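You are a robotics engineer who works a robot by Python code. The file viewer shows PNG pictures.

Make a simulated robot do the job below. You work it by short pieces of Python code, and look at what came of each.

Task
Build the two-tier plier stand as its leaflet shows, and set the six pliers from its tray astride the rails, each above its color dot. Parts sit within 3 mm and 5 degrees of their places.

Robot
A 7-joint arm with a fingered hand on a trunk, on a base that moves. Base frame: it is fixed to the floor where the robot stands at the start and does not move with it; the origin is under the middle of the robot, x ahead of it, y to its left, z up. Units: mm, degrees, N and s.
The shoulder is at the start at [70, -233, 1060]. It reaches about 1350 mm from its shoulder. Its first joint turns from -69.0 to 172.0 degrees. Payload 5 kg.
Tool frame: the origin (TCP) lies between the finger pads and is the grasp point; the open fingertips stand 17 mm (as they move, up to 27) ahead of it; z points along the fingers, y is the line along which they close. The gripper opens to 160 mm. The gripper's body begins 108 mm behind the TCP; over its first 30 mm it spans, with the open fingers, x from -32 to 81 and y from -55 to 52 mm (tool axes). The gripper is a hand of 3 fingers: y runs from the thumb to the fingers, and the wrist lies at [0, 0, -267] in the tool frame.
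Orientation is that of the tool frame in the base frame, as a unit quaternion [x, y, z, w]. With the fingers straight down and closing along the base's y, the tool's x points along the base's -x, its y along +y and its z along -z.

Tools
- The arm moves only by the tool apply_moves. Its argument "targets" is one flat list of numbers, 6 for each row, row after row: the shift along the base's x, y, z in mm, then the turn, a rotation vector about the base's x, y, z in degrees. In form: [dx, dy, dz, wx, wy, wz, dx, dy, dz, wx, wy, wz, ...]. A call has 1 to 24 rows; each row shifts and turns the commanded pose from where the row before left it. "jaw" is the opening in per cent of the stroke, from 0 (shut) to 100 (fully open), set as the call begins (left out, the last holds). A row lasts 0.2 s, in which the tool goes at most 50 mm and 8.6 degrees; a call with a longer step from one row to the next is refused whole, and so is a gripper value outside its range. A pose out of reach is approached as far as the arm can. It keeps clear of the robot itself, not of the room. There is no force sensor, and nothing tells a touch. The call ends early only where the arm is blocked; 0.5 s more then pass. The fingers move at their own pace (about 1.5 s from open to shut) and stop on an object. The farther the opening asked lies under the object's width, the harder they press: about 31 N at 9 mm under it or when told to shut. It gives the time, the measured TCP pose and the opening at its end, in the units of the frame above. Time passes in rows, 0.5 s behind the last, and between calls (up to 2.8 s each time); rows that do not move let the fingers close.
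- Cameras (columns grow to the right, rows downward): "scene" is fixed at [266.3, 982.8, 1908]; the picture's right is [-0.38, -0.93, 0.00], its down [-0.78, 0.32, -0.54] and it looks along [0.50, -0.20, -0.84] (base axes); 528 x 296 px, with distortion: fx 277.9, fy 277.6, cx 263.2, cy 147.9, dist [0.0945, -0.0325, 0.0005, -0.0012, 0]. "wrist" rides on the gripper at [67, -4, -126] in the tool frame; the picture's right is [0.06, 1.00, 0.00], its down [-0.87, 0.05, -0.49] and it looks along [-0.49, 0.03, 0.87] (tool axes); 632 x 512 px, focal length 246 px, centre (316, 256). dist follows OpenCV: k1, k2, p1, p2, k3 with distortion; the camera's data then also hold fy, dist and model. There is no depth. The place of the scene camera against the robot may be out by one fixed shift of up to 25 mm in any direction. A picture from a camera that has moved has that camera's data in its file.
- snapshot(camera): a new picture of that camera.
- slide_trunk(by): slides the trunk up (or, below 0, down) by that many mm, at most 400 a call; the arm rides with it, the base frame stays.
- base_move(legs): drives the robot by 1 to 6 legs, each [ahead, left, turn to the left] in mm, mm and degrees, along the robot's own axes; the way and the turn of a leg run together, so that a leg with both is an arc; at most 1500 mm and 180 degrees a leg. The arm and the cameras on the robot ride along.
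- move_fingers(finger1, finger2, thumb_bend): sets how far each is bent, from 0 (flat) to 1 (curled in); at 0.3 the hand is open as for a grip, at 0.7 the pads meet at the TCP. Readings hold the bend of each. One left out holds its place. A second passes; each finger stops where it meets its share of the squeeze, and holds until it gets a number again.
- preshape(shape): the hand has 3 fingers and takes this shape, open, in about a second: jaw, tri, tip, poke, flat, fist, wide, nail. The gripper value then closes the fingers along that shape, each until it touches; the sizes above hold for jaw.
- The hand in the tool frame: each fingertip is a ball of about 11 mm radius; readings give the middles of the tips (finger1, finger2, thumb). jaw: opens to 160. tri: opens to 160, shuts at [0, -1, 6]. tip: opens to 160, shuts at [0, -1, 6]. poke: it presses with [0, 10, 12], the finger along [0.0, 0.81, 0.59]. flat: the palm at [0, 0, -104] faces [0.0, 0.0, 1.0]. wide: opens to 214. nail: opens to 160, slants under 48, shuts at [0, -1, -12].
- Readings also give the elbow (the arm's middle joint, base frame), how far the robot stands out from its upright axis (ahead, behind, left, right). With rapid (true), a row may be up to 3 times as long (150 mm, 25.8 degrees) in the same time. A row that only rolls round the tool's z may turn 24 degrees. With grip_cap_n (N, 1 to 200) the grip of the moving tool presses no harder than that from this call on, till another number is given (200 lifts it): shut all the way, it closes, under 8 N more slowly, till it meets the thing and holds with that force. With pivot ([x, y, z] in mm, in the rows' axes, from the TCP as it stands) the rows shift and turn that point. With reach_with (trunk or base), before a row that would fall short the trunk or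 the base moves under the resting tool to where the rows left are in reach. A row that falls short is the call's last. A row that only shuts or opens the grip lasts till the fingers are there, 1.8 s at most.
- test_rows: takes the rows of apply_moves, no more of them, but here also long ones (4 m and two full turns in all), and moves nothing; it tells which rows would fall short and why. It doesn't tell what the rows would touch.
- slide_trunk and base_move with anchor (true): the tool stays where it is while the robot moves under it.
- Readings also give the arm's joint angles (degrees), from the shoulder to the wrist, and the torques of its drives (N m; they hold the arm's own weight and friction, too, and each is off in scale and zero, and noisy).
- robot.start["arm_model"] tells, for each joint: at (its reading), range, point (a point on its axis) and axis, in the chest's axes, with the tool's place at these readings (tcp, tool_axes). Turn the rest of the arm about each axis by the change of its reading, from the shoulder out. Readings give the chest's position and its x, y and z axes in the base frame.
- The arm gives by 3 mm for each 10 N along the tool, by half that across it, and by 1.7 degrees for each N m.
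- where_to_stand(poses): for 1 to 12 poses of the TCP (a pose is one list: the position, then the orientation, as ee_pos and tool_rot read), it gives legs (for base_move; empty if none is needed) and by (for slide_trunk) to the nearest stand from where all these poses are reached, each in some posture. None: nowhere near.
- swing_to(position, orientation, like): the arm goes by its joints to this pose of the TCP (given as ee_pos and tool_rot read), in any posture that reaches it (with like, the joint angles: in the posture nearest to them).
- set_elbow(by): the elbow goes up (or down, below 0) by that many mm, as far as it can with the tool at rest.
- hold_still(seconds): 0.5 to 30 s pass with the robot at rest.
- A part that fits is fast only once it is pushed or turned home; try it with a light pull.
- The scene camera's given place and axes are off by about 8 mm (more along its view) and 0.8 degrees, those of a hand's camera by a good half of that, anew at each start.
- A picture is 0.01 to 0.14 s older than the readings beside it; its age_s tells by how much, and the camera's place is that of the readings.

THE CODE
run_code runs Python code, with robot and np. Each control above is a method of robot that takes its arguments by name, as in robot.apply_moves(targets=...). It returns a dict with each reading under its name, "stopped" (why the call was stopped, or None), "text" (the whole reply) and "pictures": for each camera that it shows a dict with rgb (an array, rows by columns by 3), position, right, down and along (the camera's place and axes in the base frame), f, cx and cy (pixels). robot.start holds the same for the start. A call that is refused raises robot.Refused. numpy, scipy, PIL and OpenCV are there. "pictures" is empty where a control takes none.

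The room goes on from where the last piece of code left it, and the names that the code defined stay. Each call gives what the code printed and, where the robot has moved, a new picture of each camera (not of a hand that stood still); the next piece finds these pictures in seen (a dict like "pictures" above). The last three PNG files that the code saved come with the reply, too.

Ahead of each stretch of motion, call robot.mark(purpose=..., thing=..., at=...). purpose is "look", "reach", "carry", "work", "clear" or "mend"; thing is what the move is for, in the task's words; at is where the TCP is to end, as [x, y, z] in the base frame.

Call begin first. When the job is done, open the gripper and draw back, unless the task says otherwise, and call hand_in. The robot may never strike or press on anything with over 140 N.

Request:
begin()

```text
The code runs in /workdir/runs/start0.
time: 0.0
ee_pos: [356.2, 322.5, 1118.3]
tool_rot: [0.0, 1.0, -0.001, -0.001]
finger_gap: 160.0
shape: jaw
bend: [0.3, 0.3, 0.3]
fingertips: [[15.0, 90.3, 7.7], [-14.6, 89.4, 7.0], [0.4, -91.6, 4.4]]
joint angles: [135.8, -9.2, -75.8, 101.2, -83.7, 44.8, 118.9]
joint torques: [27.81, 20.21, 12.23, -12.49, 0.62, -0.38, 0.1]
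elbow: [445.5, -105.4, 1461.2]
trunk travel left (down, up): [-450.0, 490.0]
robot x, y, heading: [1.7, -0.8, -0.1]
stands out: [550.0, 280.0, 425.0, 313.0]
chest position: [3.9, -0.0, 1059.8]
chest axes: [[1.0, 0.0, -0.0031], [0.0, 1.0, 0.0003], [0.0031, -0.0003, 1.0]]
at 0 s; pictures: scene, wrist
```

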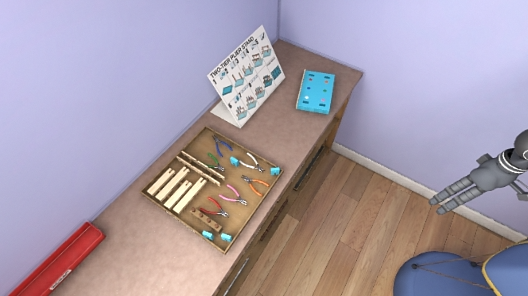

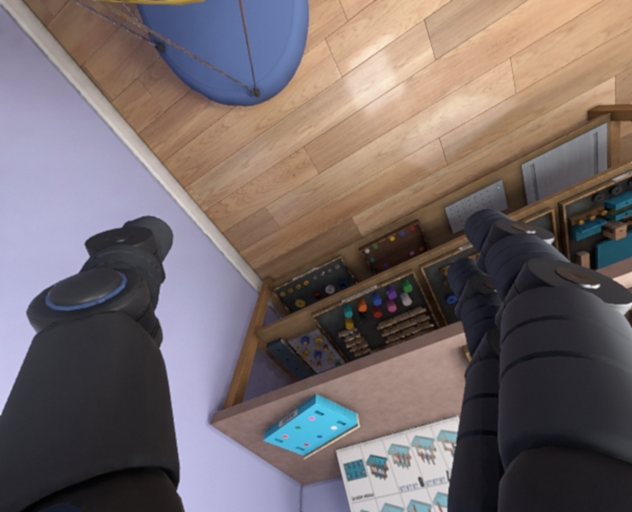

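```python
import numpy as np, cv2
from PIL import Image
print({k:(v if k not in('pictures','text') else None) for k,v in robot.start.items()})
for k,p in robot.start['pictures'].items():
    print(k,{a:(b if a!='rgb' else b.shape) for a,b in p.items()})
def save(rgb,name,box=None,s=3):
    im=Image.fromarray(rgb)
    if box: im=im.crop(box)
    im=im.resize((int(im.width*s),int(im.height*s)),Image.BICUBIC)
    im.save(name)
P=robot.start['pictures']
save(P['scene']['rgb'],'a.png',(120,10,380,270),5)
save(P['wrist']['rgb'],'b.png',None,2)
```

```text
{'stopped': None, 'text': None, 'time': 0.0, 'ee_pos': [356.2, 322.5, 1118.3], 'tool_rot': [0.0, 1.0, -0.001, -0.001], 'finger_gap': 160.0, 'shape': 'jaw', 'bend': [0.3, 0.3, 0.3], 'fingertips': [[15.0, 90.3, 7.7], [-14.6, 89.4, 7.0], [0.4, -91.6, 4.4]], 'joint angles': [135.8, -9.2, -75.8, 101.2, -83.7, 44.8, 118.9], 'joint torques': [27.81, 20.21, 12.23, -12.49, 0.62, -0.38, 0.1], 'elbow': [445.5, -105.4, 1461.2], 'trunk travel left (down, up)': [-450.0, 490.0], 'robot x, y, heading': [1.7, -0.8, -0.1], 'stands out': [550.0, 280.0, 425.0, 313.0], 'chest position': [3.9, -0.0, 1059.8], 'chest axes': [[1.0, 0.0, -0.0031], [0.0, 1.0, 0.0003], [0.0031, -0.0003, 1.0]], 'pictures': None, 'arm_model': {'at': [135.84, -9.22, -75.79, 101.2, -83.67, 44.83, 118.92], 'range': [[-66.0, 170.0], [-23.0, 147.0], [-147.0, 147.0], [2.0, 144.0], [-84.0, 84.0], [-115.0, 115.0], [-172.0, 172.0]], 'point': [[66.7, -145.0, 0.8], [66.7, -232.9, 0.8], [182.2, -205.9, 120.5], [440.9, -106.8, 401.9], [289.4, 291.1, 394.4], [347.8, 323.2, 327.9], [348.1, 323.2, 272.9]], 'axis': [[0.0, -1.0, 0.0003], [0.7196, -0.0002, -0.6944], [0.6855, 0.1603, 0.7102], [-0.6702, -0.2422, 0.7015], [0.6172, 0.3431, 0.7081], [-0.4836, 0.8753, -0.0026], [0.0051, -0.0002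, -1.0]], 'slides': [False, False, False, False, False, False, False], 'tcp': [349.2, 323.1, 61.2], 'tool_axes': [[-1.0, 0.0001, -0.0051], [0.0001, 1.0, -0.0002], [0.0051, -0.0002, -1.0]]}}
scene {'position': array([ 266.3,  982.8, 1908. ]), 'right': array([-0.3755, -0.9268,  0.    ]), 'down': array([-0.778 ,  0.3152, -0.5435]), 'along': array([ 0.5037, -0.2041, -0.8394]), 'f': 277.9, 'cx': 263.2, 'cy': 147.9, 'fy': 277.6, 'dist': array([ 0.0945, -0.0325,  0.0005, -0.0012,  0.    ]), 'model': 'radial', 'age_s': 0.102, 'rgb': (296, 528, 3)}
wrist {'position': array([ 290. ,  318.7, 1244.5]), 'right': array([-6.200e-02,  9.981e-01, -9.000e-04]), 'down': array([0.8692, 0.0544, 0.4916]), 'along': array([ 0.4906,  0.0297, -0.8708]), 'f': 245.9, 'cx': 316.0, 'cy': 256.0, 'age_s': 0.112, 'rgb': (512, 632, 3)}
at 0 s; pictures: a.png, b.png
```

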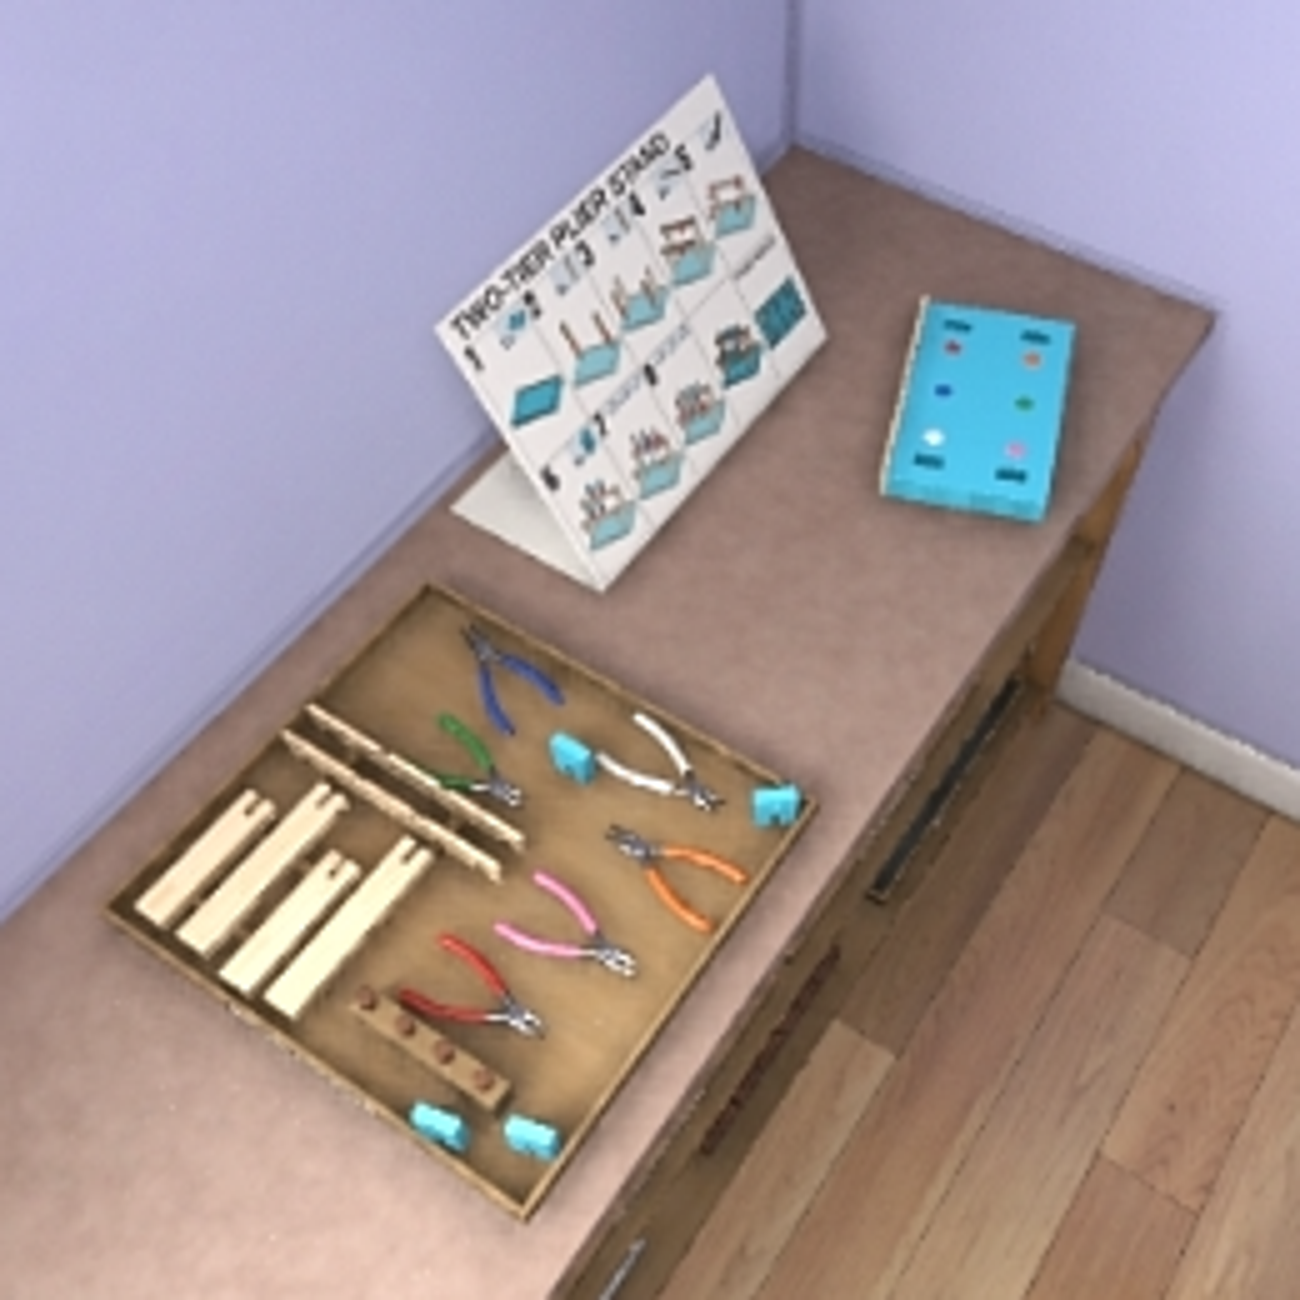

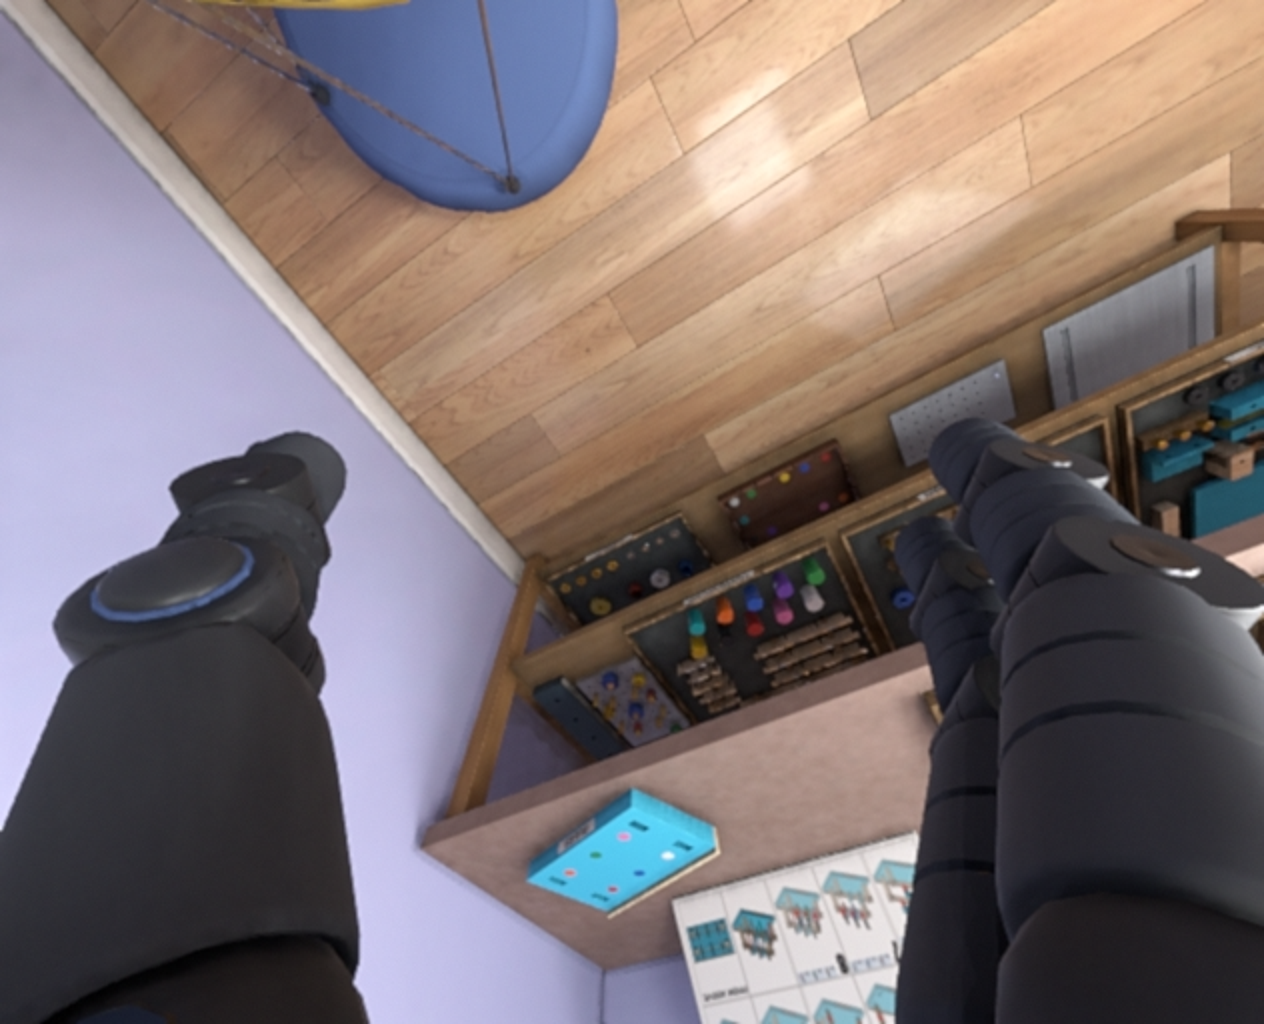

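```python
from scipy.spatial.transform import Rotation as Rot
np.set_printoptions(precision=1,suppress=True,linewidth=160)
def ray(p,u,v):
    if 'dist' in p and p.get('dist') is not None:
        K=np.array([[p['f'],0,p['cx']],[0,p.get('fy',p['f']),p['cy']],[0,0,1.]])
        x,y=cv2.undistortPoints(np.array([[[u,v]]],float),K,np.array(p['dist'],float))[0,0]
    else: x,y=(u-p['cx'])/p['f'],(v-p['cy'])/p['f']
    d=x*np.array(p['right'])+y*np.array(p['down'])+np.array(p['along'])
    return np.array(p['position'],float),d/np.linalg.norm(d)
def onz(p,u,v,z):
    o,d=ray(p,u,v); return o+d*(z-o[2])/d[2]
def tri(obs):
    A=np.zeros((3,3));b=np.zeros(3);rs=[]
    for p,u,v in obs:
        o,d=ray(p,u,v);M=np.eye(3)-np.outer(d,d);A+=M;b+=M@o;rs.append((o,M))
    X=np.linalg.solve(A,b)
    return X,[round(float(np.linalg.norm(M@(X-o))),1) for o,M in rs]
def proj(p,X):
    X=np.atleast_2d(X)-np.array(p['position'])
    c=np.stack([X@np.array(p['right']),X@np.array(p['down']),X@np.array(p['along'])],1)
    x,y=c[:,0]/c[:,2],c[:,1]/c[:,2]
    if p.get('dist') is not None:
        k1,k2,p1,p2,k3=p['dist'];r2=x*x+y*y;f=1+k1*r2+k2*r2**2+k3*r2**3
        x,y=x*f+2*p1*x*y+p2*(r2+2*x*x),y*f+p1*(r2+2*y*y)+2*p2*x*y
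    return np.stack([p['f']*x+p['cx'],p.get('fy',p['f'])*y+p['cy']],1)
S0=P['scene'];W0=P['wrist']
def s(u,v): return (S0,120+u/5-0.5,10+v/5-0.5)
def w(u,v): return (W0,u/2-0.5,v/2-0.5)
for n,a,b in [('white',(933,437),(668,856)),('pink',(1016,450),(623,837)),('orange',(1031,358),(570,874)),('red',(953,347),(613,889)),('tablecorner',(1215,316),(422,847)),('leafletBR',(828,337),(673,900))]:
    print(n,*tri([s(*a),w(*b)]))
```

```text
white [1093.1  416.7  861.2] [5.7, 5.7]
pink [1047.   347.3  860.2] [5.4, 5.4]
orange [1155.9  271.1  860.2] [5.0, 5.0]
red [1201.6  339.   859.5] [5.8, 5.8]
tablecorner [1167.8   29.   822.8] [4.7, 4.7]
leafletBR [1284.9  444.9  838.2] [6.6, 6.6]
at 0 s; pictures: none, as the robot has not moved
```

```python
zt=830
for n,a in [('tray FR',(815,805)),('tray BR',(430,585)),('tray BL',(105,908)),('tray FL',(527,1218)),('leaf BL',(605,590)),('leaf BR',(828,337)),('leaf foot back',(450,510)),('table FR',(1215,316)),('table BR',(795,145)),('table front',(560,1290)),('table back',(10,915))]:
    print(n,onz(*s(*a),zt+(15 if 'tray' in n else 0)))
for n,a in [('base',(922,298)),('base',(1075,320)),('base',(1047,505)),('base',(885,485))]:
    print(n,onz(*s(*a),860))
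for n,a in [('floor leg',(1050,715))]:
    print(n,onz(*s(*a),0))
for uv in [(262,277),(5,10),(130,140)]:
    print(onz(W0,*uv,0))
# top view
def topview(p,z,x0,x1,y0,y1,res):
    xs=np.arange(x1,x0,-res);ys=np.arange(y1,y0,-res)
    X,Y=np.meshgrid(xs,ys,indexing='ij')
    uv=proj(p,np.stack([X.ravel(),Y.ravel(),np.full(X.size,z)],1)).reshape(*X.shape,2).astype(np.float32)
    return cv2.remap(p['rgb'],uv[...,0],uv[...,1],cv2.INTER_CUBIC)
Image.fromarray(topview(S0,835,400,1600,0,1600,1.25)).save('a.png')
save(S0['rgb'],'b.png',(200,20,295,135),10)
```

```text
tray FR [764.8 690.7 845. ]
tray BR [1120.4  933.7  845. ]
tray BL [ 897.4 1265.3  845. ]
tray FL [ 535.7 1022.9  845. ]
leaf BL [1063.7  778.3  830. ]
leaf BR [1299.5  434.1  830. ]
leaf foot back [1216.4  888.6  830. ]
table FR [1165.2   29.2  830. ]
table BR [1615.3  335.2  830. ]
table front [ 484.4 1016.1  830. ]
table back [ 929.2 1339.8  830. ]
base [1286.4  330.   860. ]
base [1192.7  194.6  860. ]
base [976.7 348.2 860. ]
base [1060.  483.  860.]
floor leg [1169.8   40.3    0. ]
[1158.8   41.1    0. ]
[  15.3 -857.8    0. ]
[ 433.9 -529.3    0. ]
at 0 s; pictures: a.png, b.png
```

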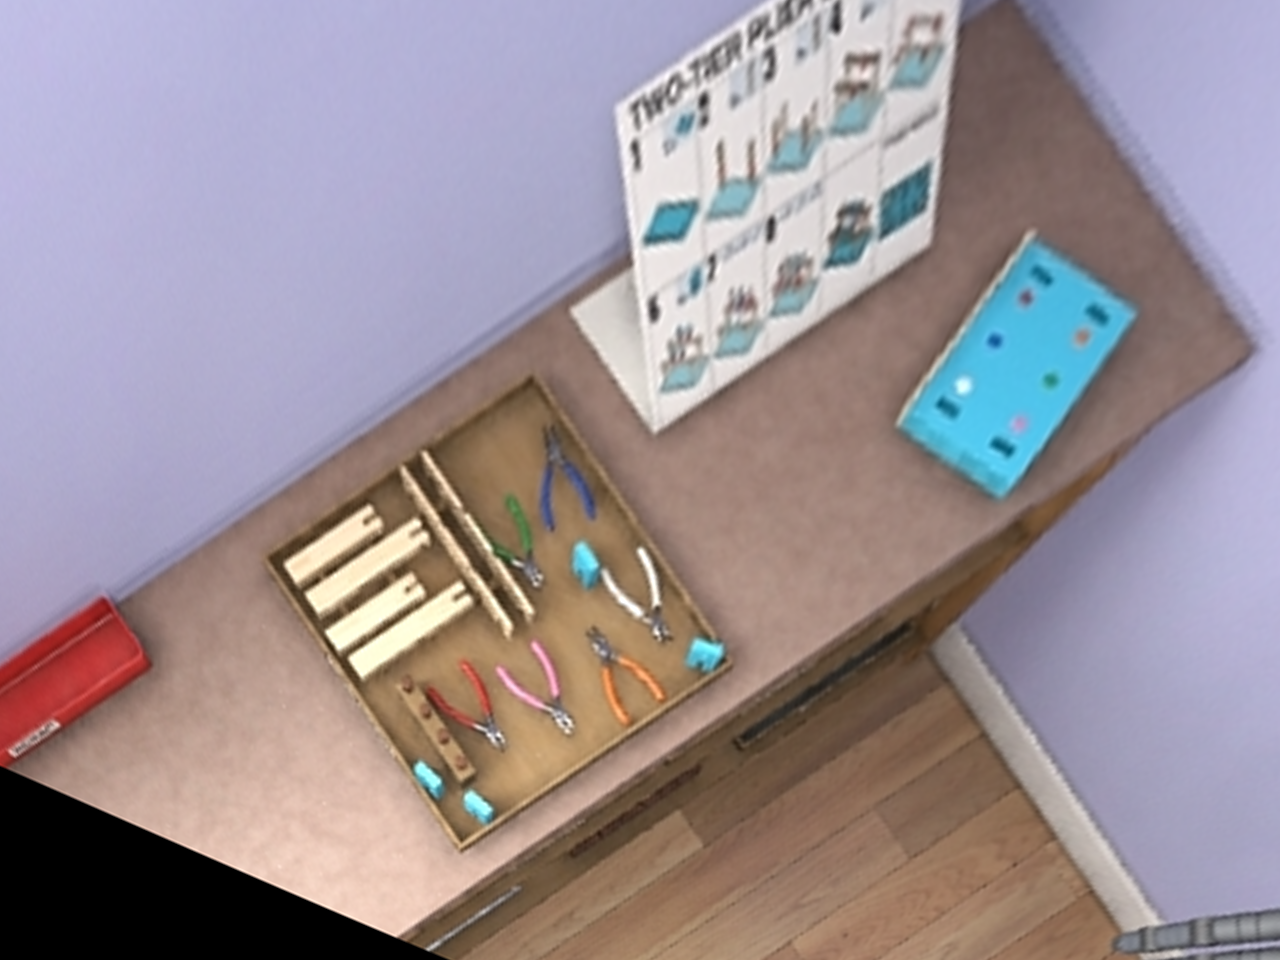

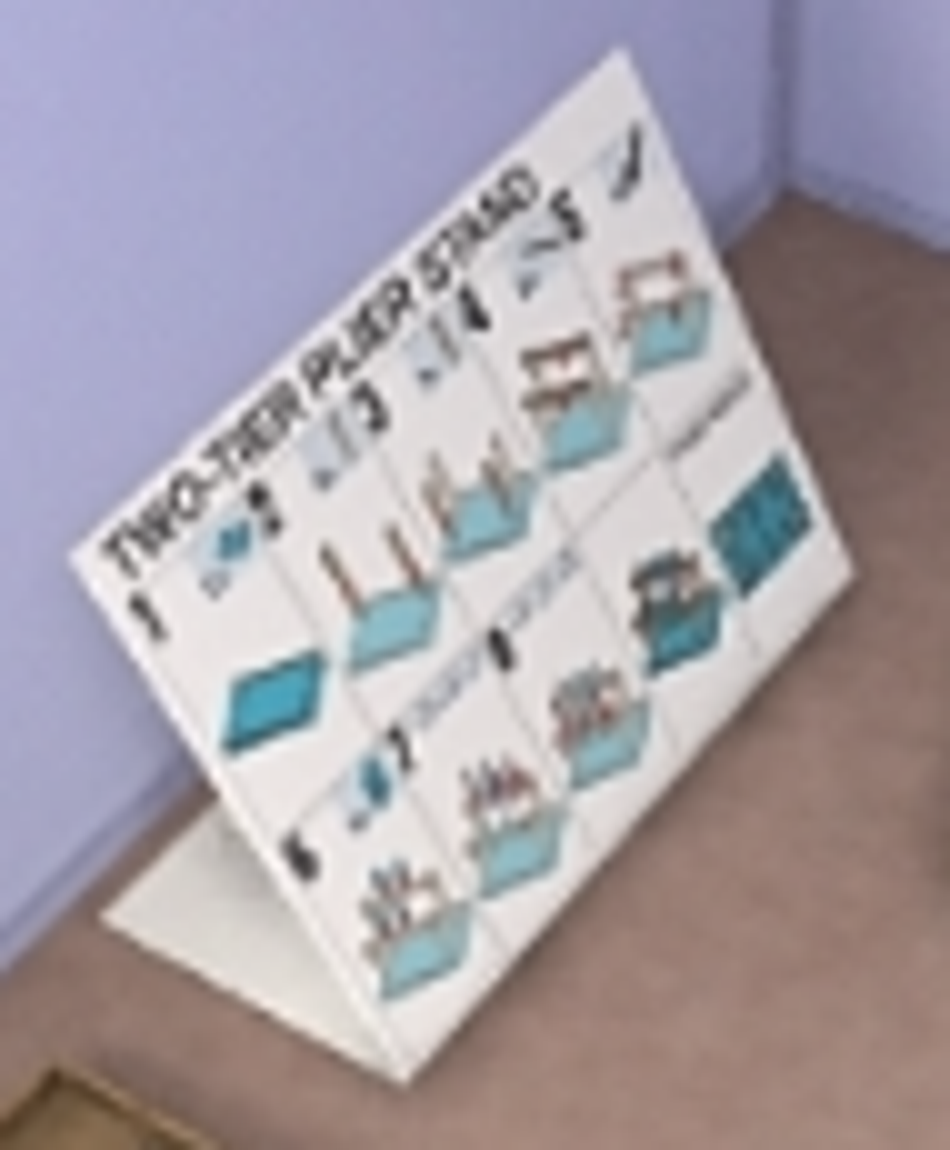

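```python
from scipy.optimize import least_squares
th=np.radians(34.6)
A_=np.array([np.cos(th),np.sin(th),0]);L_=np.array([-np.sin(th),np.cos(th),0]);Z_=np.array([0,0,1.])
TB=np.stack([A_,L_,Z_],1)   # table->base
def T(*x): return TB@np.array(x[0] if len(x)==1 else x,float)
def iT(x): return np.array(x,float)@TB
AM=robot.start['arm_model']
q0=np.array(AM['at']);PT=np.array(AM['point']);AX=np.array(AM['axis']);AX/=np.linalg.norm(AX,axis=1)[:,None]
RG=np.array(AM['range']);tcp0=np.array(AM['tcp']);R0=np.array(AM['tool_axes']).T
def rodr(a,t):
    K=np.array([[0,-a[2],a[1]],[a[2],0,-a[0]],[-a[1],a[0],0]]);return np.eye(3)+np.sin(t)*K+(1-np.cos(t))*K@K
def fk(q,pts=False):
    R=np.eye(3);t=np.zeros(3);out=[]
    for i in range(7):
        out.append(R@PT[i]+t)
        Ri=rodr(AX[i],np.radians(q[i]-q0[i]));t=t+R@(PT[i]-Ri@PT[i]);R=R@Ri
    if pts: return R@tcp0+t,R@R0,np.array(out)
    return R@tcp0+t,R@R0
mid=RG.mean(1);half=(RG[:,1]-RG[:,0])/2
def ik(p,R,seed,w=1.0):
    def f(q):
        pp,RR=fk(q)
        return np.r_[(pp-p),Rot.from_matrix(RR@R.T).as_rotvec()*300,w*((q-mid)/half)**3]
    r=least_squares(f,np.clip(seed,RG[:,0]+.1,RG[:,1]-.1),bounds=(RG[:,0],RG[:,1]),max_nfev=60)
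    return r.x,np.linalg.norm(r.fun[:6])
print(fk(np.zeros(7),True))
for n,a in [('tray FR',(815,805)),('tray BR',(430,585)),('tray BL',(105,908)),('tray FL',(527,1218)),('leaf BL',(605,590)),('leaf BR',(828,337)),('table FR',(1215,316)),('table BR',(795,145))]:
    print(n,iT(onz(*s(*a),zt+(15 if 'tray' in n else 0))))
for a,l in [((437,328),36),((712,72),-381)]:
    o,d=ray(*s(*a));o=iT(o);d=iT(d);print(o+d*(l-o[1])/d[1])
for a in [(922,298),(1075,320),(1047,505),(885,485)]: print(iT(onz(*s(*a),860)))
for z in (0,100,200,300): print(z,onz(W0,250,104,z),onz(W0,308,20,z))
```

```text
(array([   70.8,  -233.5, -1345.7]), array([[ 0.,  1.,  0.],
       [ 1., -0., -0.],
       [-0.,  0., -1.]]), array([[   66.7,  -145. ,     0.8],
       [   66.7,  -232.9,     0.8],
       [   67.2,  -233. ,  -167.7],
       [  106.2,  -233.2,  -560.6],
       [   69.7,  -233.3,  -984.9],
       [   70.1,  -233.4, -1079. ],
       [   70.2,  -233.4, -1134. ]]))
tray FR [1021.8  134.3  845. ]
tray BR [1452.5  132.3  845. ]
tray BL [1457.1  531.9  845. ]
tray FL [1021.8  537.8  845. ]
leaf BL [1317.6   36.6  830. ]
leaf BR [1316.2 -380.6  830. ]
table FR [ 975.7 -637.6  830. ]
table BR [1520.  -641.3  830. ]
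[1470.    36.  1082.6]
[1467.9 -381.  1087. ]
[1246.3 -458.8  860. ]
[1092.2 -517.   860. ]
[1001.7 -268.   860. ]
[1146.8 -204.3  860. ]
0 [258.2  30.7   0. ] [-26.6 267.7   0. ]
100 [260.7  53.8 100. ] [ -1.2 271.8 100. ]
200 [263.3  77.  200. ] [ 24.3 275.9 200. ]
300 [265.8 100.1 300. ] [ 49.7 280.  300. ]
at 0 s; pictures: none, as the robot has not moved
```

```python
import time
def nrm(v): v=np.array(v,float);return v/np.linalg.norm(v)
def Rzx(z,x):
    z=nrm(z);x=np.array(x,float);x=nrm(x-z*(x@z));return np.stack([x,np.cross(z,x),z],1)
def fkJ(q):
    R=np.eye(3);t=np.zeros(3);ps=[];ax=[]
    for i in range(7):
        ps.append(R@PT[i]+t);ax.append(R@AX[i])
        Ri=rodr(AX[i],np.radians(q[i]-q0[i]));t=t+R@(PT[i]-Ri@PT[i]);R=R@Ri
    p=R@tcp0+t;ps=np.array(ps);ax=np.array(ax)
    return p,R@R0,np.vstack([np.cross(ax,p-ps).T,ax.T*300])*np.pi/180,ps
def ik(p,R,seed,it=60,k=0.5):
    q=np.array(seed,float)
    for i in range(it):
        pp,RR,J,ps=fkJ(q)
        e=np.r_[p-pp,Rot.from_matrix(R@RR.T).as_rotvec()*300]
        u=(q-mid)/half
        Wi=np.diag(np.clip(1-u**4,0.02,1))
        Jp=Wi@J.T@np.linalg.inv(J@Wi@J.T+0.05*np.eye(6))
        dq=Jp@e+((np.eye(7)-np.linalg.pinv(J)@J)@(-k*u**5*1500/half) if i<it-6 else 0)
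        m=np.abs(dq).max()
        if m>15: dq*=15/m
        q=np.clip(q+dq,RG[:,0],RG[:,1])
        if m<0.02: break
    pp,RR=fk(q)
    return q,np.linalg.norm(np.r_[p-pp,Rot.from_matrix(R@RR.T).as_rotvec()*300])
SEEDS=[q0,[60,30,0,70,0,0,0],[80,60,-70,80,-40,30,60],[80,60,-70,80,-40,-30,-100]]
def best(p,R):
    b=(-99,None)
    for sd in SEEDS:
        q,e=ik(p,R,sd,40)
        m=np.minimum(q-RG[:,0],RG[:,1]-q).min() if e<2 else -e/3
        if m>b[0] or b[1] is None: b=(m,q)
        if m>25: break
    return b
ra=nrm([0.37,-0.93,0]) # rail direction (to the right) in table frame
poses={'post pick':([1400,430,845],Rzx([0,.6,-.8],[0,1,1])),
'post pick2':([1270,430,845],Rzx([0,.6,-.8],[0,1,1])),
'post place far':([1200,-450,960],Rzx(ra*.8-Z_*.6,-Z_)),
'post place near':([1050,-280,940],Rzx(ra*.8-Z_*.6,-Z_)),
'rail pick':([1340,310,850],Rzx([0,0,-1],[-1,0,0])),
'rail place':([1150,-350,1000],Rzx([0,0,-1],-ra)),
'cap':([1050,500,845],Rzx([0,0,-1],[-1,0,0])),
'cap2':([1050,160,845],Rzx([0,0,-1],[-1,0,0])),
'plier':([1090,370,840],Rzx([.6,0,-.8],[1,0,1])),
'plier blue':([1380,160,840],Rzx([0,0,-1],[1,-.5,0])),
'plier blue place':([1170,-350,1040],Rzx(ra,Z_)),
}
t0=time.time()
for (ar,lr,hd,hz) in [(520,100,0,1060),(520,100,0,1300),(520,100,0,1500),(520,300,0,1300),(520,300,0,1500),(520,450,0,1400),(450,200,20,1400),(500,300,-20,1400)]:
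    Rb=rodr(Z_,np.radians(hd));o=np.array([ar,lr,hz])
    print((ar,lr,hd,hz),[int(best((np.array(p)-o)@Rb,Rb.T@R)[0]) for p,R in poses.values()])
print(time.time()-t0)
```

```text
(520, 100, 0, 1060) [15, 3, -28, -8, 16, 1, 4, 18, 5, 20, 4]
(520, 100, 0, 1300) [23, 18, -5, -33, 17, 6, 1, 21, 3, 22, 9]
(520, 100, 0, 1500) [17, 28, 10, 0, 15, 12, 2, 20, 19, 24, 11]
(520, 300, 0, 1300) [24, 20, 14, 0, 19, 0, 20, 13, 11, 22, 21]
(520, 300, 0, 1500) [28, 29, 29, 13, 19, 11, 18, 19, 24, 25, 22]
(520, 450, 0, 1400) [26, 27, 26, 20, 19, 4, 20, 16, 12, 23, 25]
(450, 200, 20, 1400) [27, 27, 16, 0, 18, 4, 20, 17, 11, 23, 19]
(500, 300, -20, 1400) [10, 24, 23, 6, 9, 14, 2, 20, 20, 16, 20]
3.141071319580078
at 0 s; pictures: none, as the robot has not moved
```

```python
res=[]
t0=time.time()
for ar in (400,480,560):
  for lr in (200,300,400):
    for hd in (-15,0,15):
      for hz in (1420,1520):
        Rb=rodr(Z_,np.radians(hd));o=np.array([ar,lr,hz])
        m=[int(best((np.array(p)-o)@Rb,Rb.T@R)[0]) for p,R in poses.values()]
        res.append((min(m),sum(m),(ar,lr,hd,hz),m))
res.sort(reverse=True)
for r in res[:14]: print(r)
print(time.time()-t0)
```

```text
(17, 271, (480, 400, 15, 1520), [30, 34, 32, 23, 20, 17, 20, 21, 24, 27, 23])
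(16, 241, (400, 400, 15, 1420), [26, 28, 26, 21, 18, 20, 19, 16, 20, 23, 24])
(15, 268, (400, 400, 15, 1520), [28, 31, 34, 27, 20, 15, 20, 21, 25, 25, 22])
(15, 262, (480, 300, 15, 1520), [30, 33, 32, 16, 20, 15, 20, 20, 26, 27, 23])
(15, 257, (560, 300, 15, 1520), [32, 34, 29, 15, 20, 22, 19, 18, 19, 27, 22])
(15, 253, (560, 400, -15, 1520), [27, 28, 32, 23, 19, 15, 16, 20, 27, 23, 23])
(15, 240, (480, 400, -15, 1520), [15, 27, 32, 23, 17, 15, 16, 20, 31, 23, 21])
(14, 263, (400, 300, 15, 1520), [29, 31, 33, 16, 20, 14, 20, 20, 33, 25, 22])
(14, 254, (400, 400, 0, 1520), [22, 28, 33, 24, 18, 14, 20, 20, 31, 23, 21])
(14, 236, (400, 300, 0, 1520), [18, 29, 33, 14, 18, 14, 18, 20, 28, 23, 21])
(13, 259, (560, 400, 0, 1520), [29, 30, 34, 23, 20, 13, 19, 19, 23, 25, 24])
(13, 259, (480, 400, 0, 1520), [27, 29, 33, 24, 20, 13, 19, 20, 28, 24, 22])
(13, 247, (480, 300, 0, 1520), [28, 29, 31, 14, 19, 13, 18, 20, 29, 24, 22])
(12, 264, (560, 400, 15, 1520), [32, 36, 31, 12, 20, 25, 19, 18, 19, 28, 24])
21.245224714279175
at 0 s; pictures: none, as the robot has not moved
```

```python
def show(r,keys=('time','ee_pos','tool_rot','finger_gap','joint angles','elbow','robot x, y, heading','chest position','stopped')):
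    global last
    last=r
    print({k:r.get(k) for k in keys})
    R=Rot.from_quat(r['tool_rot']).as_matrix()
    print(' table pos',iT(r['ee_pos']),'z',np.round(iT(R[:,2]),3).tolist(),'x',np.round(iT(R[:,0]),3).tolist())
tgt=T(520,330,0)[:2]-np.array([1.7,-.8]);t=np.radians(46.6)
V=np.array([[np.sin(t),-(1-np.cos(t))],[1-np.cos(t),np.sin(t)]])/t
leg=np.linalg.solve(V,tgt);print(leg)
robot.mark(purpose='reach',thing='the bench with the tray and the leaflet',at=[251,1047,1118])
r=robot.base_move(legs=[[float(leg[0]),float(leg[1]),46.6]]);show(r);print(r['text'])
```

```text
[456.5 438.9]
{'time': 3.4, 'ee_pos': [219.8, 1058.3, 1118.6], 'tool_rot': [-0.407, 0.914, -0.001, -0.001], 'finger_gap': 160.1, 'joint angles': [135.9, -9.3, -75.7, 101.2, -83.7, 44.9, 118.9], 'elbow': [597.2, 835.2, 1458.8], 'robot x, y, heading': [220.7, 576.9, 48.1], 'chest position': [223.7, 581.8, 1059.4], 'stopped': None}
 table pos [ 781.9  746.3 1118.6] z [-0.002, -0.002, -1.0] x [-0.973, -0.232, 0.003]
time: 3.4
ee_pos: [219.8, 1058.3, 1118.6]
tool_rot: [-0.407, 0.914, -0.001, -0.001]
finger_gap: 160.1
shape: jaw
bend: [0.3, 0.3, 0.3]
fingertips: [[15.2, 89.4, 6.0], [-15.1, 89.9, 7.0], [0.4, -91.6, 4.4]]
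joint angles: [135.9, -9.3, -75.7, 101.2, -83.7, 44.9, 118.9]
joint torques: [29.04, 19.87, 14.27, -11.33, 0.65, -0.36, 0.12]
elbow: [597.2, 835.2, 1458.8]
trunk travel left (down, up): [-450.0, 490.0]
robot x, y, heading: [220.7, 576.9, 48.1]
stands out: [552.0, 280.0, 426.0, 311.0]
chest position: [223.7, 581.8, 1059.4]
chest axes: [[0.6693, 0.7429, -0.0047], [-0.7429, 0.6693, -0.0012], [0.0022, 0.0043, 1.0]]
at 3 s; pictures: scene, wrist
```

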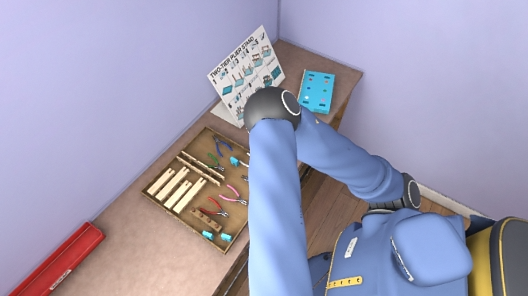

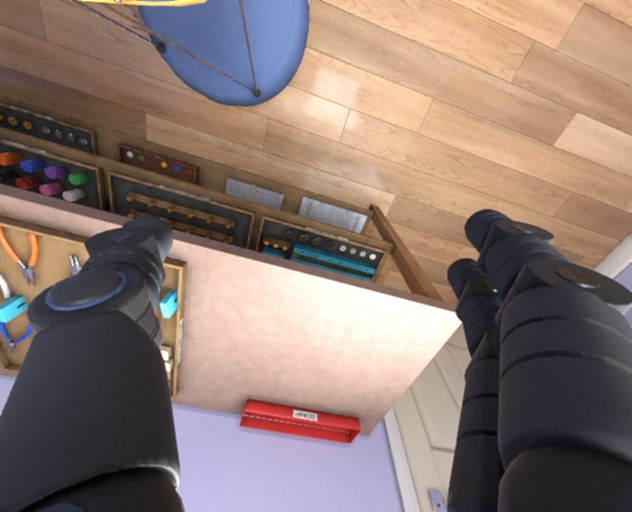

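```python
W1=seen['wrist'];S1=seen['scene']
robot.mark(purpose='reach',thing='working height over the bench',at=last['ee_pos'])
r=robot.slide_trunk(by=400,anchor=True);show(r);print(r['text'])
```

```text
{'time': 9.7, 'ee_pos': [220.4, 1058.3, 1117.8], 'tool_rot': [-0.406, 0.914, 0.0, -0.001], 'finger_gap': 160.1, 'joint angles': [109.6, -18.5, -99.2, 114.5, -68.3, 10.5, 133.5], 'elbow': [611.9, 980.2, 1629.0], 'robot x, y, heading': [218.4, 574.6, 48.1], 'chest position': [224.3, 580.3, 1456.3], 'stopped': None}
 table pos [ 782.4  746.  1117.8] z [-0.002, 0.0, -1.0] x [-0.973, -0.23, 0.002]
time: 9.7
ee_pos: [220.4, 1058.3, 1117.8]
tool_rot: [-0.406, 0.914, 0.0, -0.001]
finger_gap: 160.1
shape: jaw
bend: [0.3, 0.3, 0.3]
fingertips: [[15.2, 89.4, 6.0], [-15.1, 89.9, 7.0], [0.4, -91.6, 4.4]]
joint angles: [109.6, -18.5, -99.2, 114.5, -68.3, 10.5, 133.5]
joint torques: [34.01, 10.8, 16.1, -2.4, 0.56, -0.36, 0.21]
elbow: [611.9, 980.2, 1629.0]
trunk travel left (down, up): [-850.0, 90.0]
robot x, y, heading: [218.4, 574.6, 48.1]
stands out: [669.0, 280.0, 426.0, 320.0]
chest position: [224.3, 580.3, 1456.3]
chest axes: [[0.6699, 0.7425, -0.0037], [-0.7425, 0.6699, -0.0002], [0.0023, 0.0029, 1.0]]
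at 10 s; pictures: scene, wrist
```

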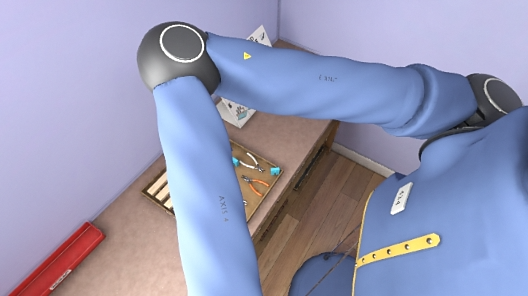

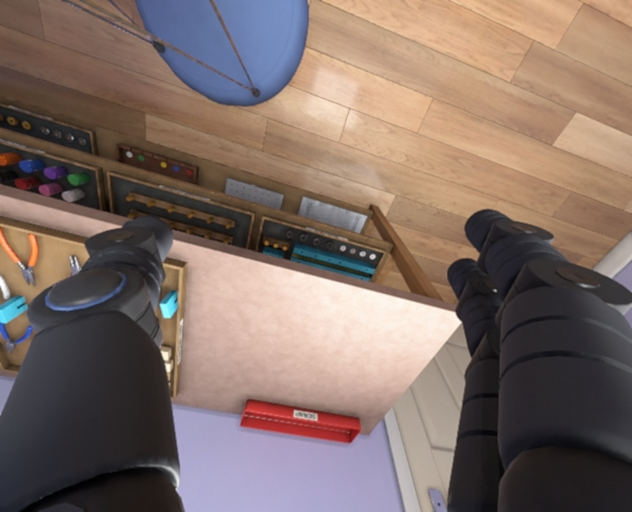

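```python
from scipy.spatial.transform import Slerp
def meas(r=None):
    r=r or last
    return iT(r['ee_pos']),TB.T@Rot.from_quat(r['tool_rot']).as_matrix()
CP,CR=meas()
def tilt(az,t,cam='up'):
    # tool z leans by t degrees from straight down toward azimuth az (0=+a, 90=+l); cam 'up': camera on the side away from the lean... 
    h=np.array([np.cos(np.radians(az)),np.sin(np.radians(az)),0]);z=h*np.sin(np.radians(t))-Z_*np.cos(np.radians(t))
    x=h*np.cos(np.radians(t))+Z_*np.sin(np.radians(t))
    return Rzx(z,x if cam=='up' else -x)
def look(az,t): return tilt(az,t,'under')   # camera looks toward az, tool leaning t toward az
def plan(wps,v=40,wv=7.5,acc=True,blend=0.0,vend=None):
    # wps: list of (p,R) in table frame; returns poses sampled with smooth start and end
    ps=[CP]+[np.array(p,float) for p,_ in wps];Rs=[CR]
    for _,R in wps: Rs.append(Rs[-1] if R is None else R)
    D=[];DR=[]
    for i in range(len(ps)-1):
        rv=Rot.from_matrix(Rs[i+1]@Rs[i].T).as_rotvec()
        c=max(np.linalg.norm(ps[i+1]-ps[i])/v,np.degrees(np.linalg.norm(rv))/wv,1e-3)
        n=max(2,int(c*20))
        for k in range(n):
            D.append(ps[i]+(ps[i+1]-ps[i])*k/n);DR.append(Rot.from_rotvec(rv*k/n).as_matrix()@Rs[i])
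    D.append(ps[-1]);DR.append(Rs[-1]);D=np.array(D);Q=Rot.from_matrix(np.array(DR)).as_quat()
    for i in range(1,len(Q)):
        if Q[i]@Q[i-1]<0: Q[i]*=-1
    if blend>0:
        m=int(blend*20);X=np.hstack([D,Q]);Y=X.copy();N=len(X)
        for i in range(N):
            h=min(m,i,N-1-i);Y[i]=X[i-h:i+h+1].mean(0)
        D,Q=Y[:,:3],Y[:,3:]
    RQ=Rot.from_quat(Q)
    c=np.maximum(np.linalg.norm(np.diff(D,axis=0),axis=1)/v,np.degrees((RQ[1:]*RQ[:-1].inv()).magnitude())/wv)+1e-9
    s_=np.r_[0,np.cumsum(c)];S=s_[-1]
    n=int(np.ceil(S))
    while True:
        n=max(n,1)
        wts=np.array([min(1,(k+1)/2.5,(n-k)/2.5) for k in range(n)]) if acc else np.ones(n)
        if wts.sum()>=S: break
        n+=1
    ss=np.minimum(np.cumsum(wts)/wts.sum()*S,S)
    sl=Slerp(s_,RQ)
    return [(np.array([np.interp(x,s_,D[:,j]) for j in range(3)]),sl(x).as_matrix()) for x in ss]
def rows_of(pl,p=None,R=None):
    p=CP if p is None else p;R=CR if R is None else R;rows=[]
    for pp,RR in pl:
        rows.append(np.r_[TB@(pp-p),TB@Rot.from_matrix(RR@R.T).as_rotvec(degrees=True)]);p,R=pp,RR
    return rows
PICS=[]
def run(pl,jaw=None,quiet=False,**kw):
    global CP,CR,last
    for i in range(0,len(pl),24):
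        part=pl[i:i+24];rows=rows_of(part)
        a=dict(targets=[round(float(x),3) for x in np.concatenate(rows)],**kw)
        if jaw is not None: a['jaw']=float(jaw)
        r=robot.apply_moves(**a);last=r
        CP,CR=part[-1]
        mp,mR=meas(r);e=mp-CP;er=Rot.from_matrix(mR@CR.T).as_rotvec(degrees=True)
        if not quiet: print('t',r['time'],'pos',mp,'err',e,'rot err',er,'gap',r['finger_gap'],'q',r['joint angles'],'stopped',r['stopped'])
        if r['stopped'] or np.linalg.norm(e)>12:
            print(r['text']);raise RuntimeError('short')
    return r
def go(wps,jaw=None,v=40,wv=7.5,blend=1.0,acc=True,**kw):
    return run(plan(wps,v,wv,acc,blend),jaw,**kw)
def test(wps,v=40,wv=7.5,blend=1.0):
    pl=plan(wps,v,wv,True,blend)
    k=int(np.ceil(len(pl)/24));pl2=pl[::-1][::k][::-1]
    r=robot.test_rows(targets=[float(x) for x in np.concatenate(rows_of(pl2))]);print(len(pl),r['text'])
def mark(purpose,thing,p): robot.mark(purpose=purpose,thing=thing,at=[float(x) for x in T(p)])
def snap(cam='wrist'):
    p=dict(robot.snapshot(camera=cam)['pictures'][cam])
    for k in ('position','right','down','along'): p[k]=iT(p[k])
    p['tp'],p['tR']=meas();p['cam']=cam
    PICS.append(p);print('pic',len(PICS)-1);return p
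def totab(p):
    p=dict(p)
    for k in ('position','right','down','along'): p[k]=iT(p[k])
    return p
S0t=totab(S0)
wp=[([1240,400,980],look(0,0))]
test(wp+[([1330,-68,955],look(0,29)),([1330,-276,955],look(0,29))])
mark('look','the parts in the tray, on the way to the leaflet',wp[0][0])
go(wp,v=45)
p=snap();save(p['rgb'][::-1,::-1],'a.png',None,2)
```

```text
34 every row is in reach
fingertips at the last pose, as now bent (base frame): [[1191.0, 595.0, 944.0], [1212.0, 610.0, 958.0], [1304.0, 452.0, 952.0]]
t 13.8 pos [1238.5  398.9  980.7] err [-1.5 -1.1  0.7] rot err [-0.3  0.2  0.1] gap 160.1 q [103.7, 26.6, -124.9, 106.4, -59.6, 3.8, 90.3] stopped None
pic 0
at 14 s; pictures: scene, wrist, a.png
```

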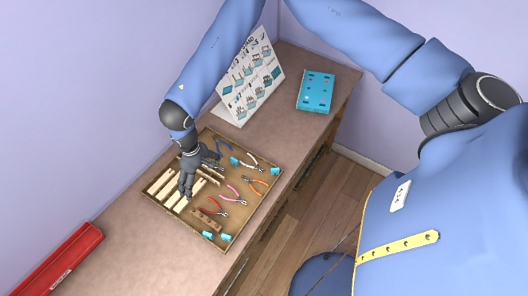

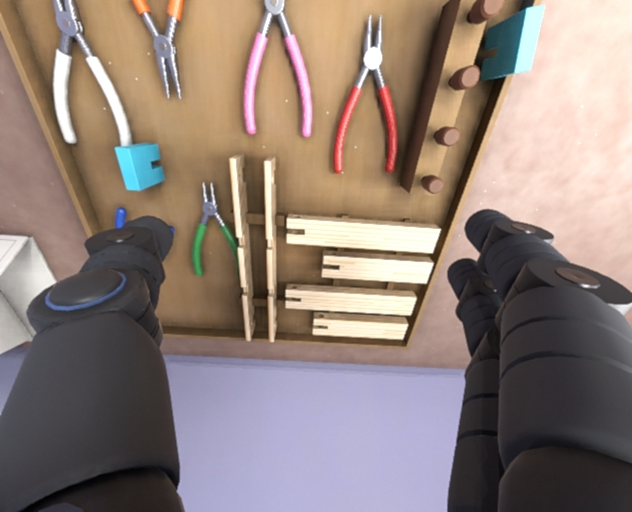

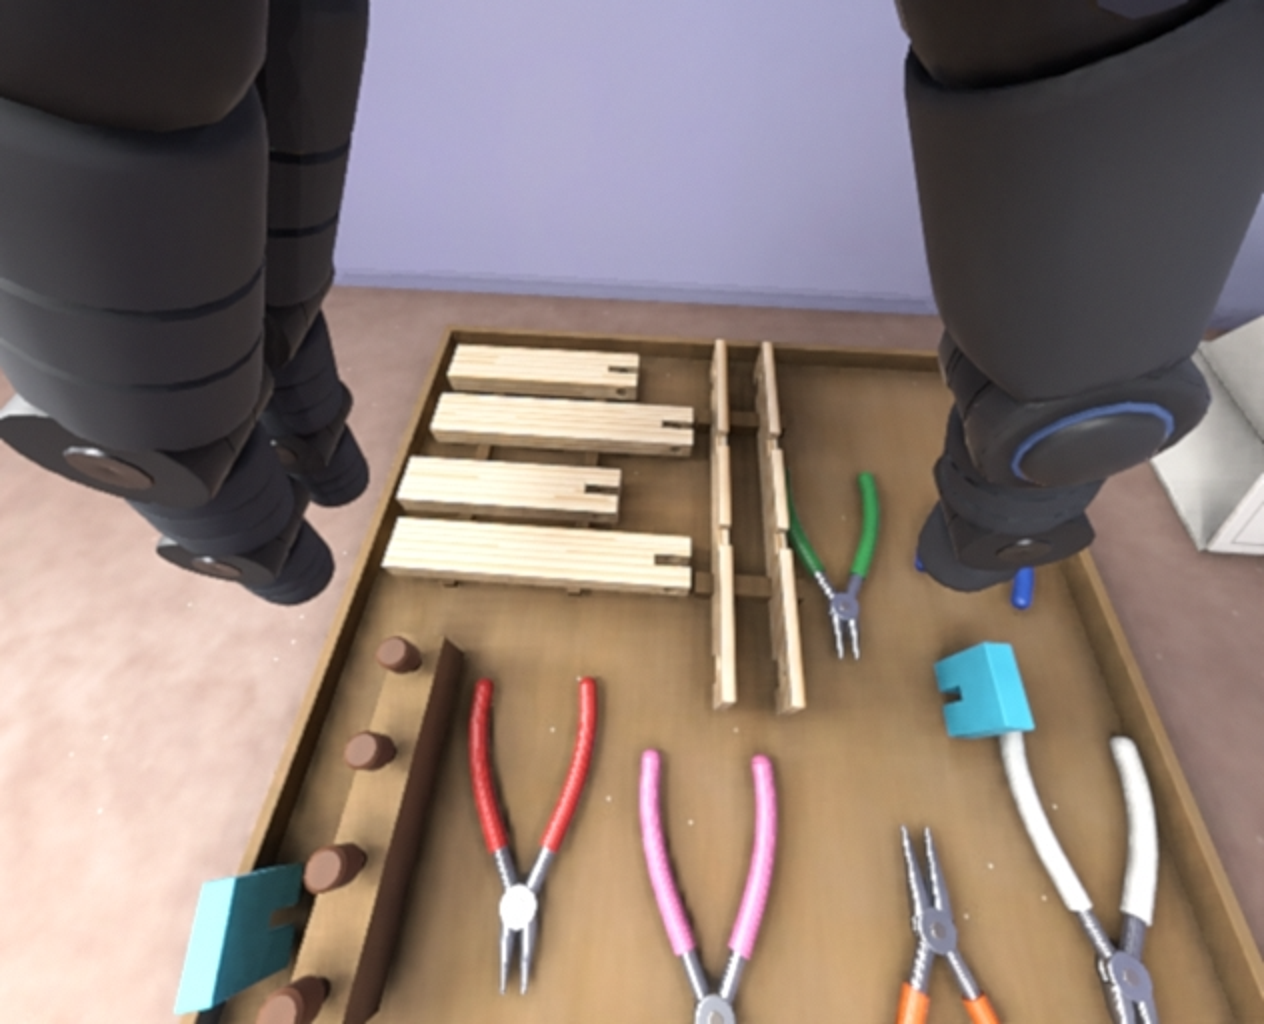

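```python
wp=[([1290,100,975],look(0,20)),([1325,-70,960],look(0,29))]
mark('look','the leaflet',wp[-1][0])
go(wp,v=45)
p=snap();save(p['rgb'][::-1,::-1],'a.png',(130,60,530,480),3)
```

```text
t 16.9 pos [1322.5  -70.5  958.7] err [-2.5 -0.5 -1.3] rot err [-0.1  0.2 -0.1] gap 160.1 q [95.9, 79.8, -120.3, 113.1, -44.2, -28.1, 37.5] stopped None
pic 1
at 17 s; pictures: scene, wrist, a.png
```

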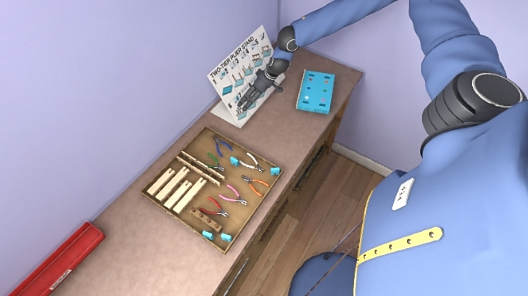

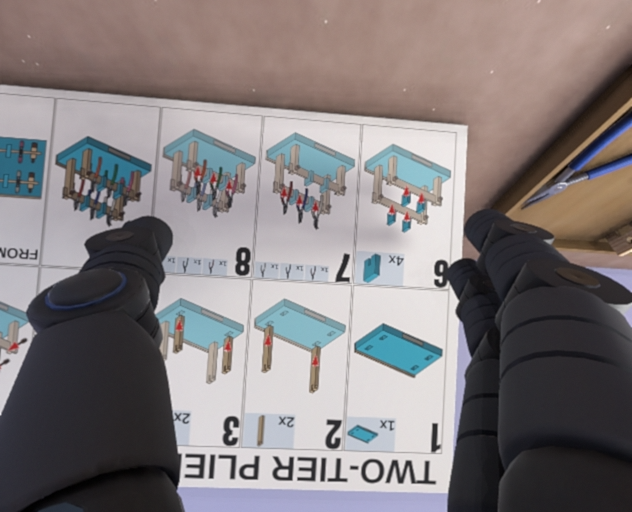

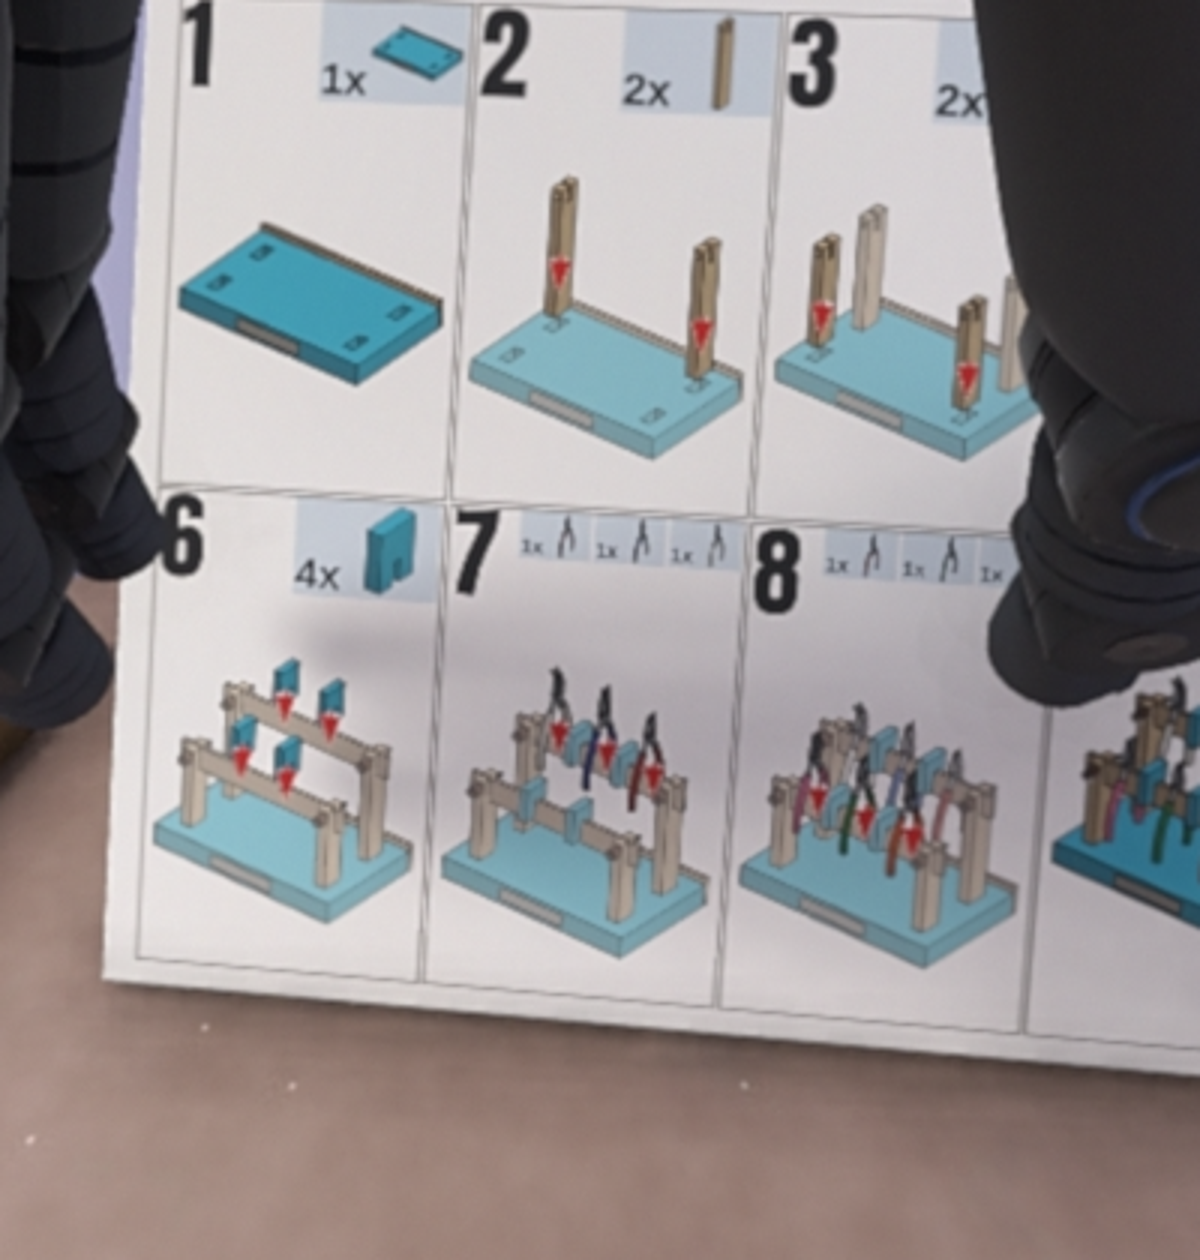

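```python
print('elbow',iT(last['elbow']))
wp=[([1335,-280,968],look(0,29))]
test(wp)
mark('look','the leaflet',wp[-1][0])
go(wp,v=45);print('elbow',iT(last['elbow']))
p=snap();save(p['rgb'][::-1,::-1],'a.png',(150,40,500,460),3.4)
```

```text
elbow [ 886.4 -361.3 1455.1]
7 every row is in reach
fingertips at the last pose, as now bent (base frame): [[1198.0, 594.0, 956.0], [1219.0, 609.0, 971.0], [1311.0, 452.0, 965.0]]
t 18.9 pos [1332.1 -283.5  969.5] err [-2.9 -3.5  1.5] rot err [-0.2  0.  -0. ] gap 160.1 q [92.7, 91.9, -113.8, 99.5, -41.4, -13.3, 16.0] stopped None
elbow [ 774.3 -407.7 1444.7]
pic 2
at 19 s; pictures: scene, wrist, a.png
```

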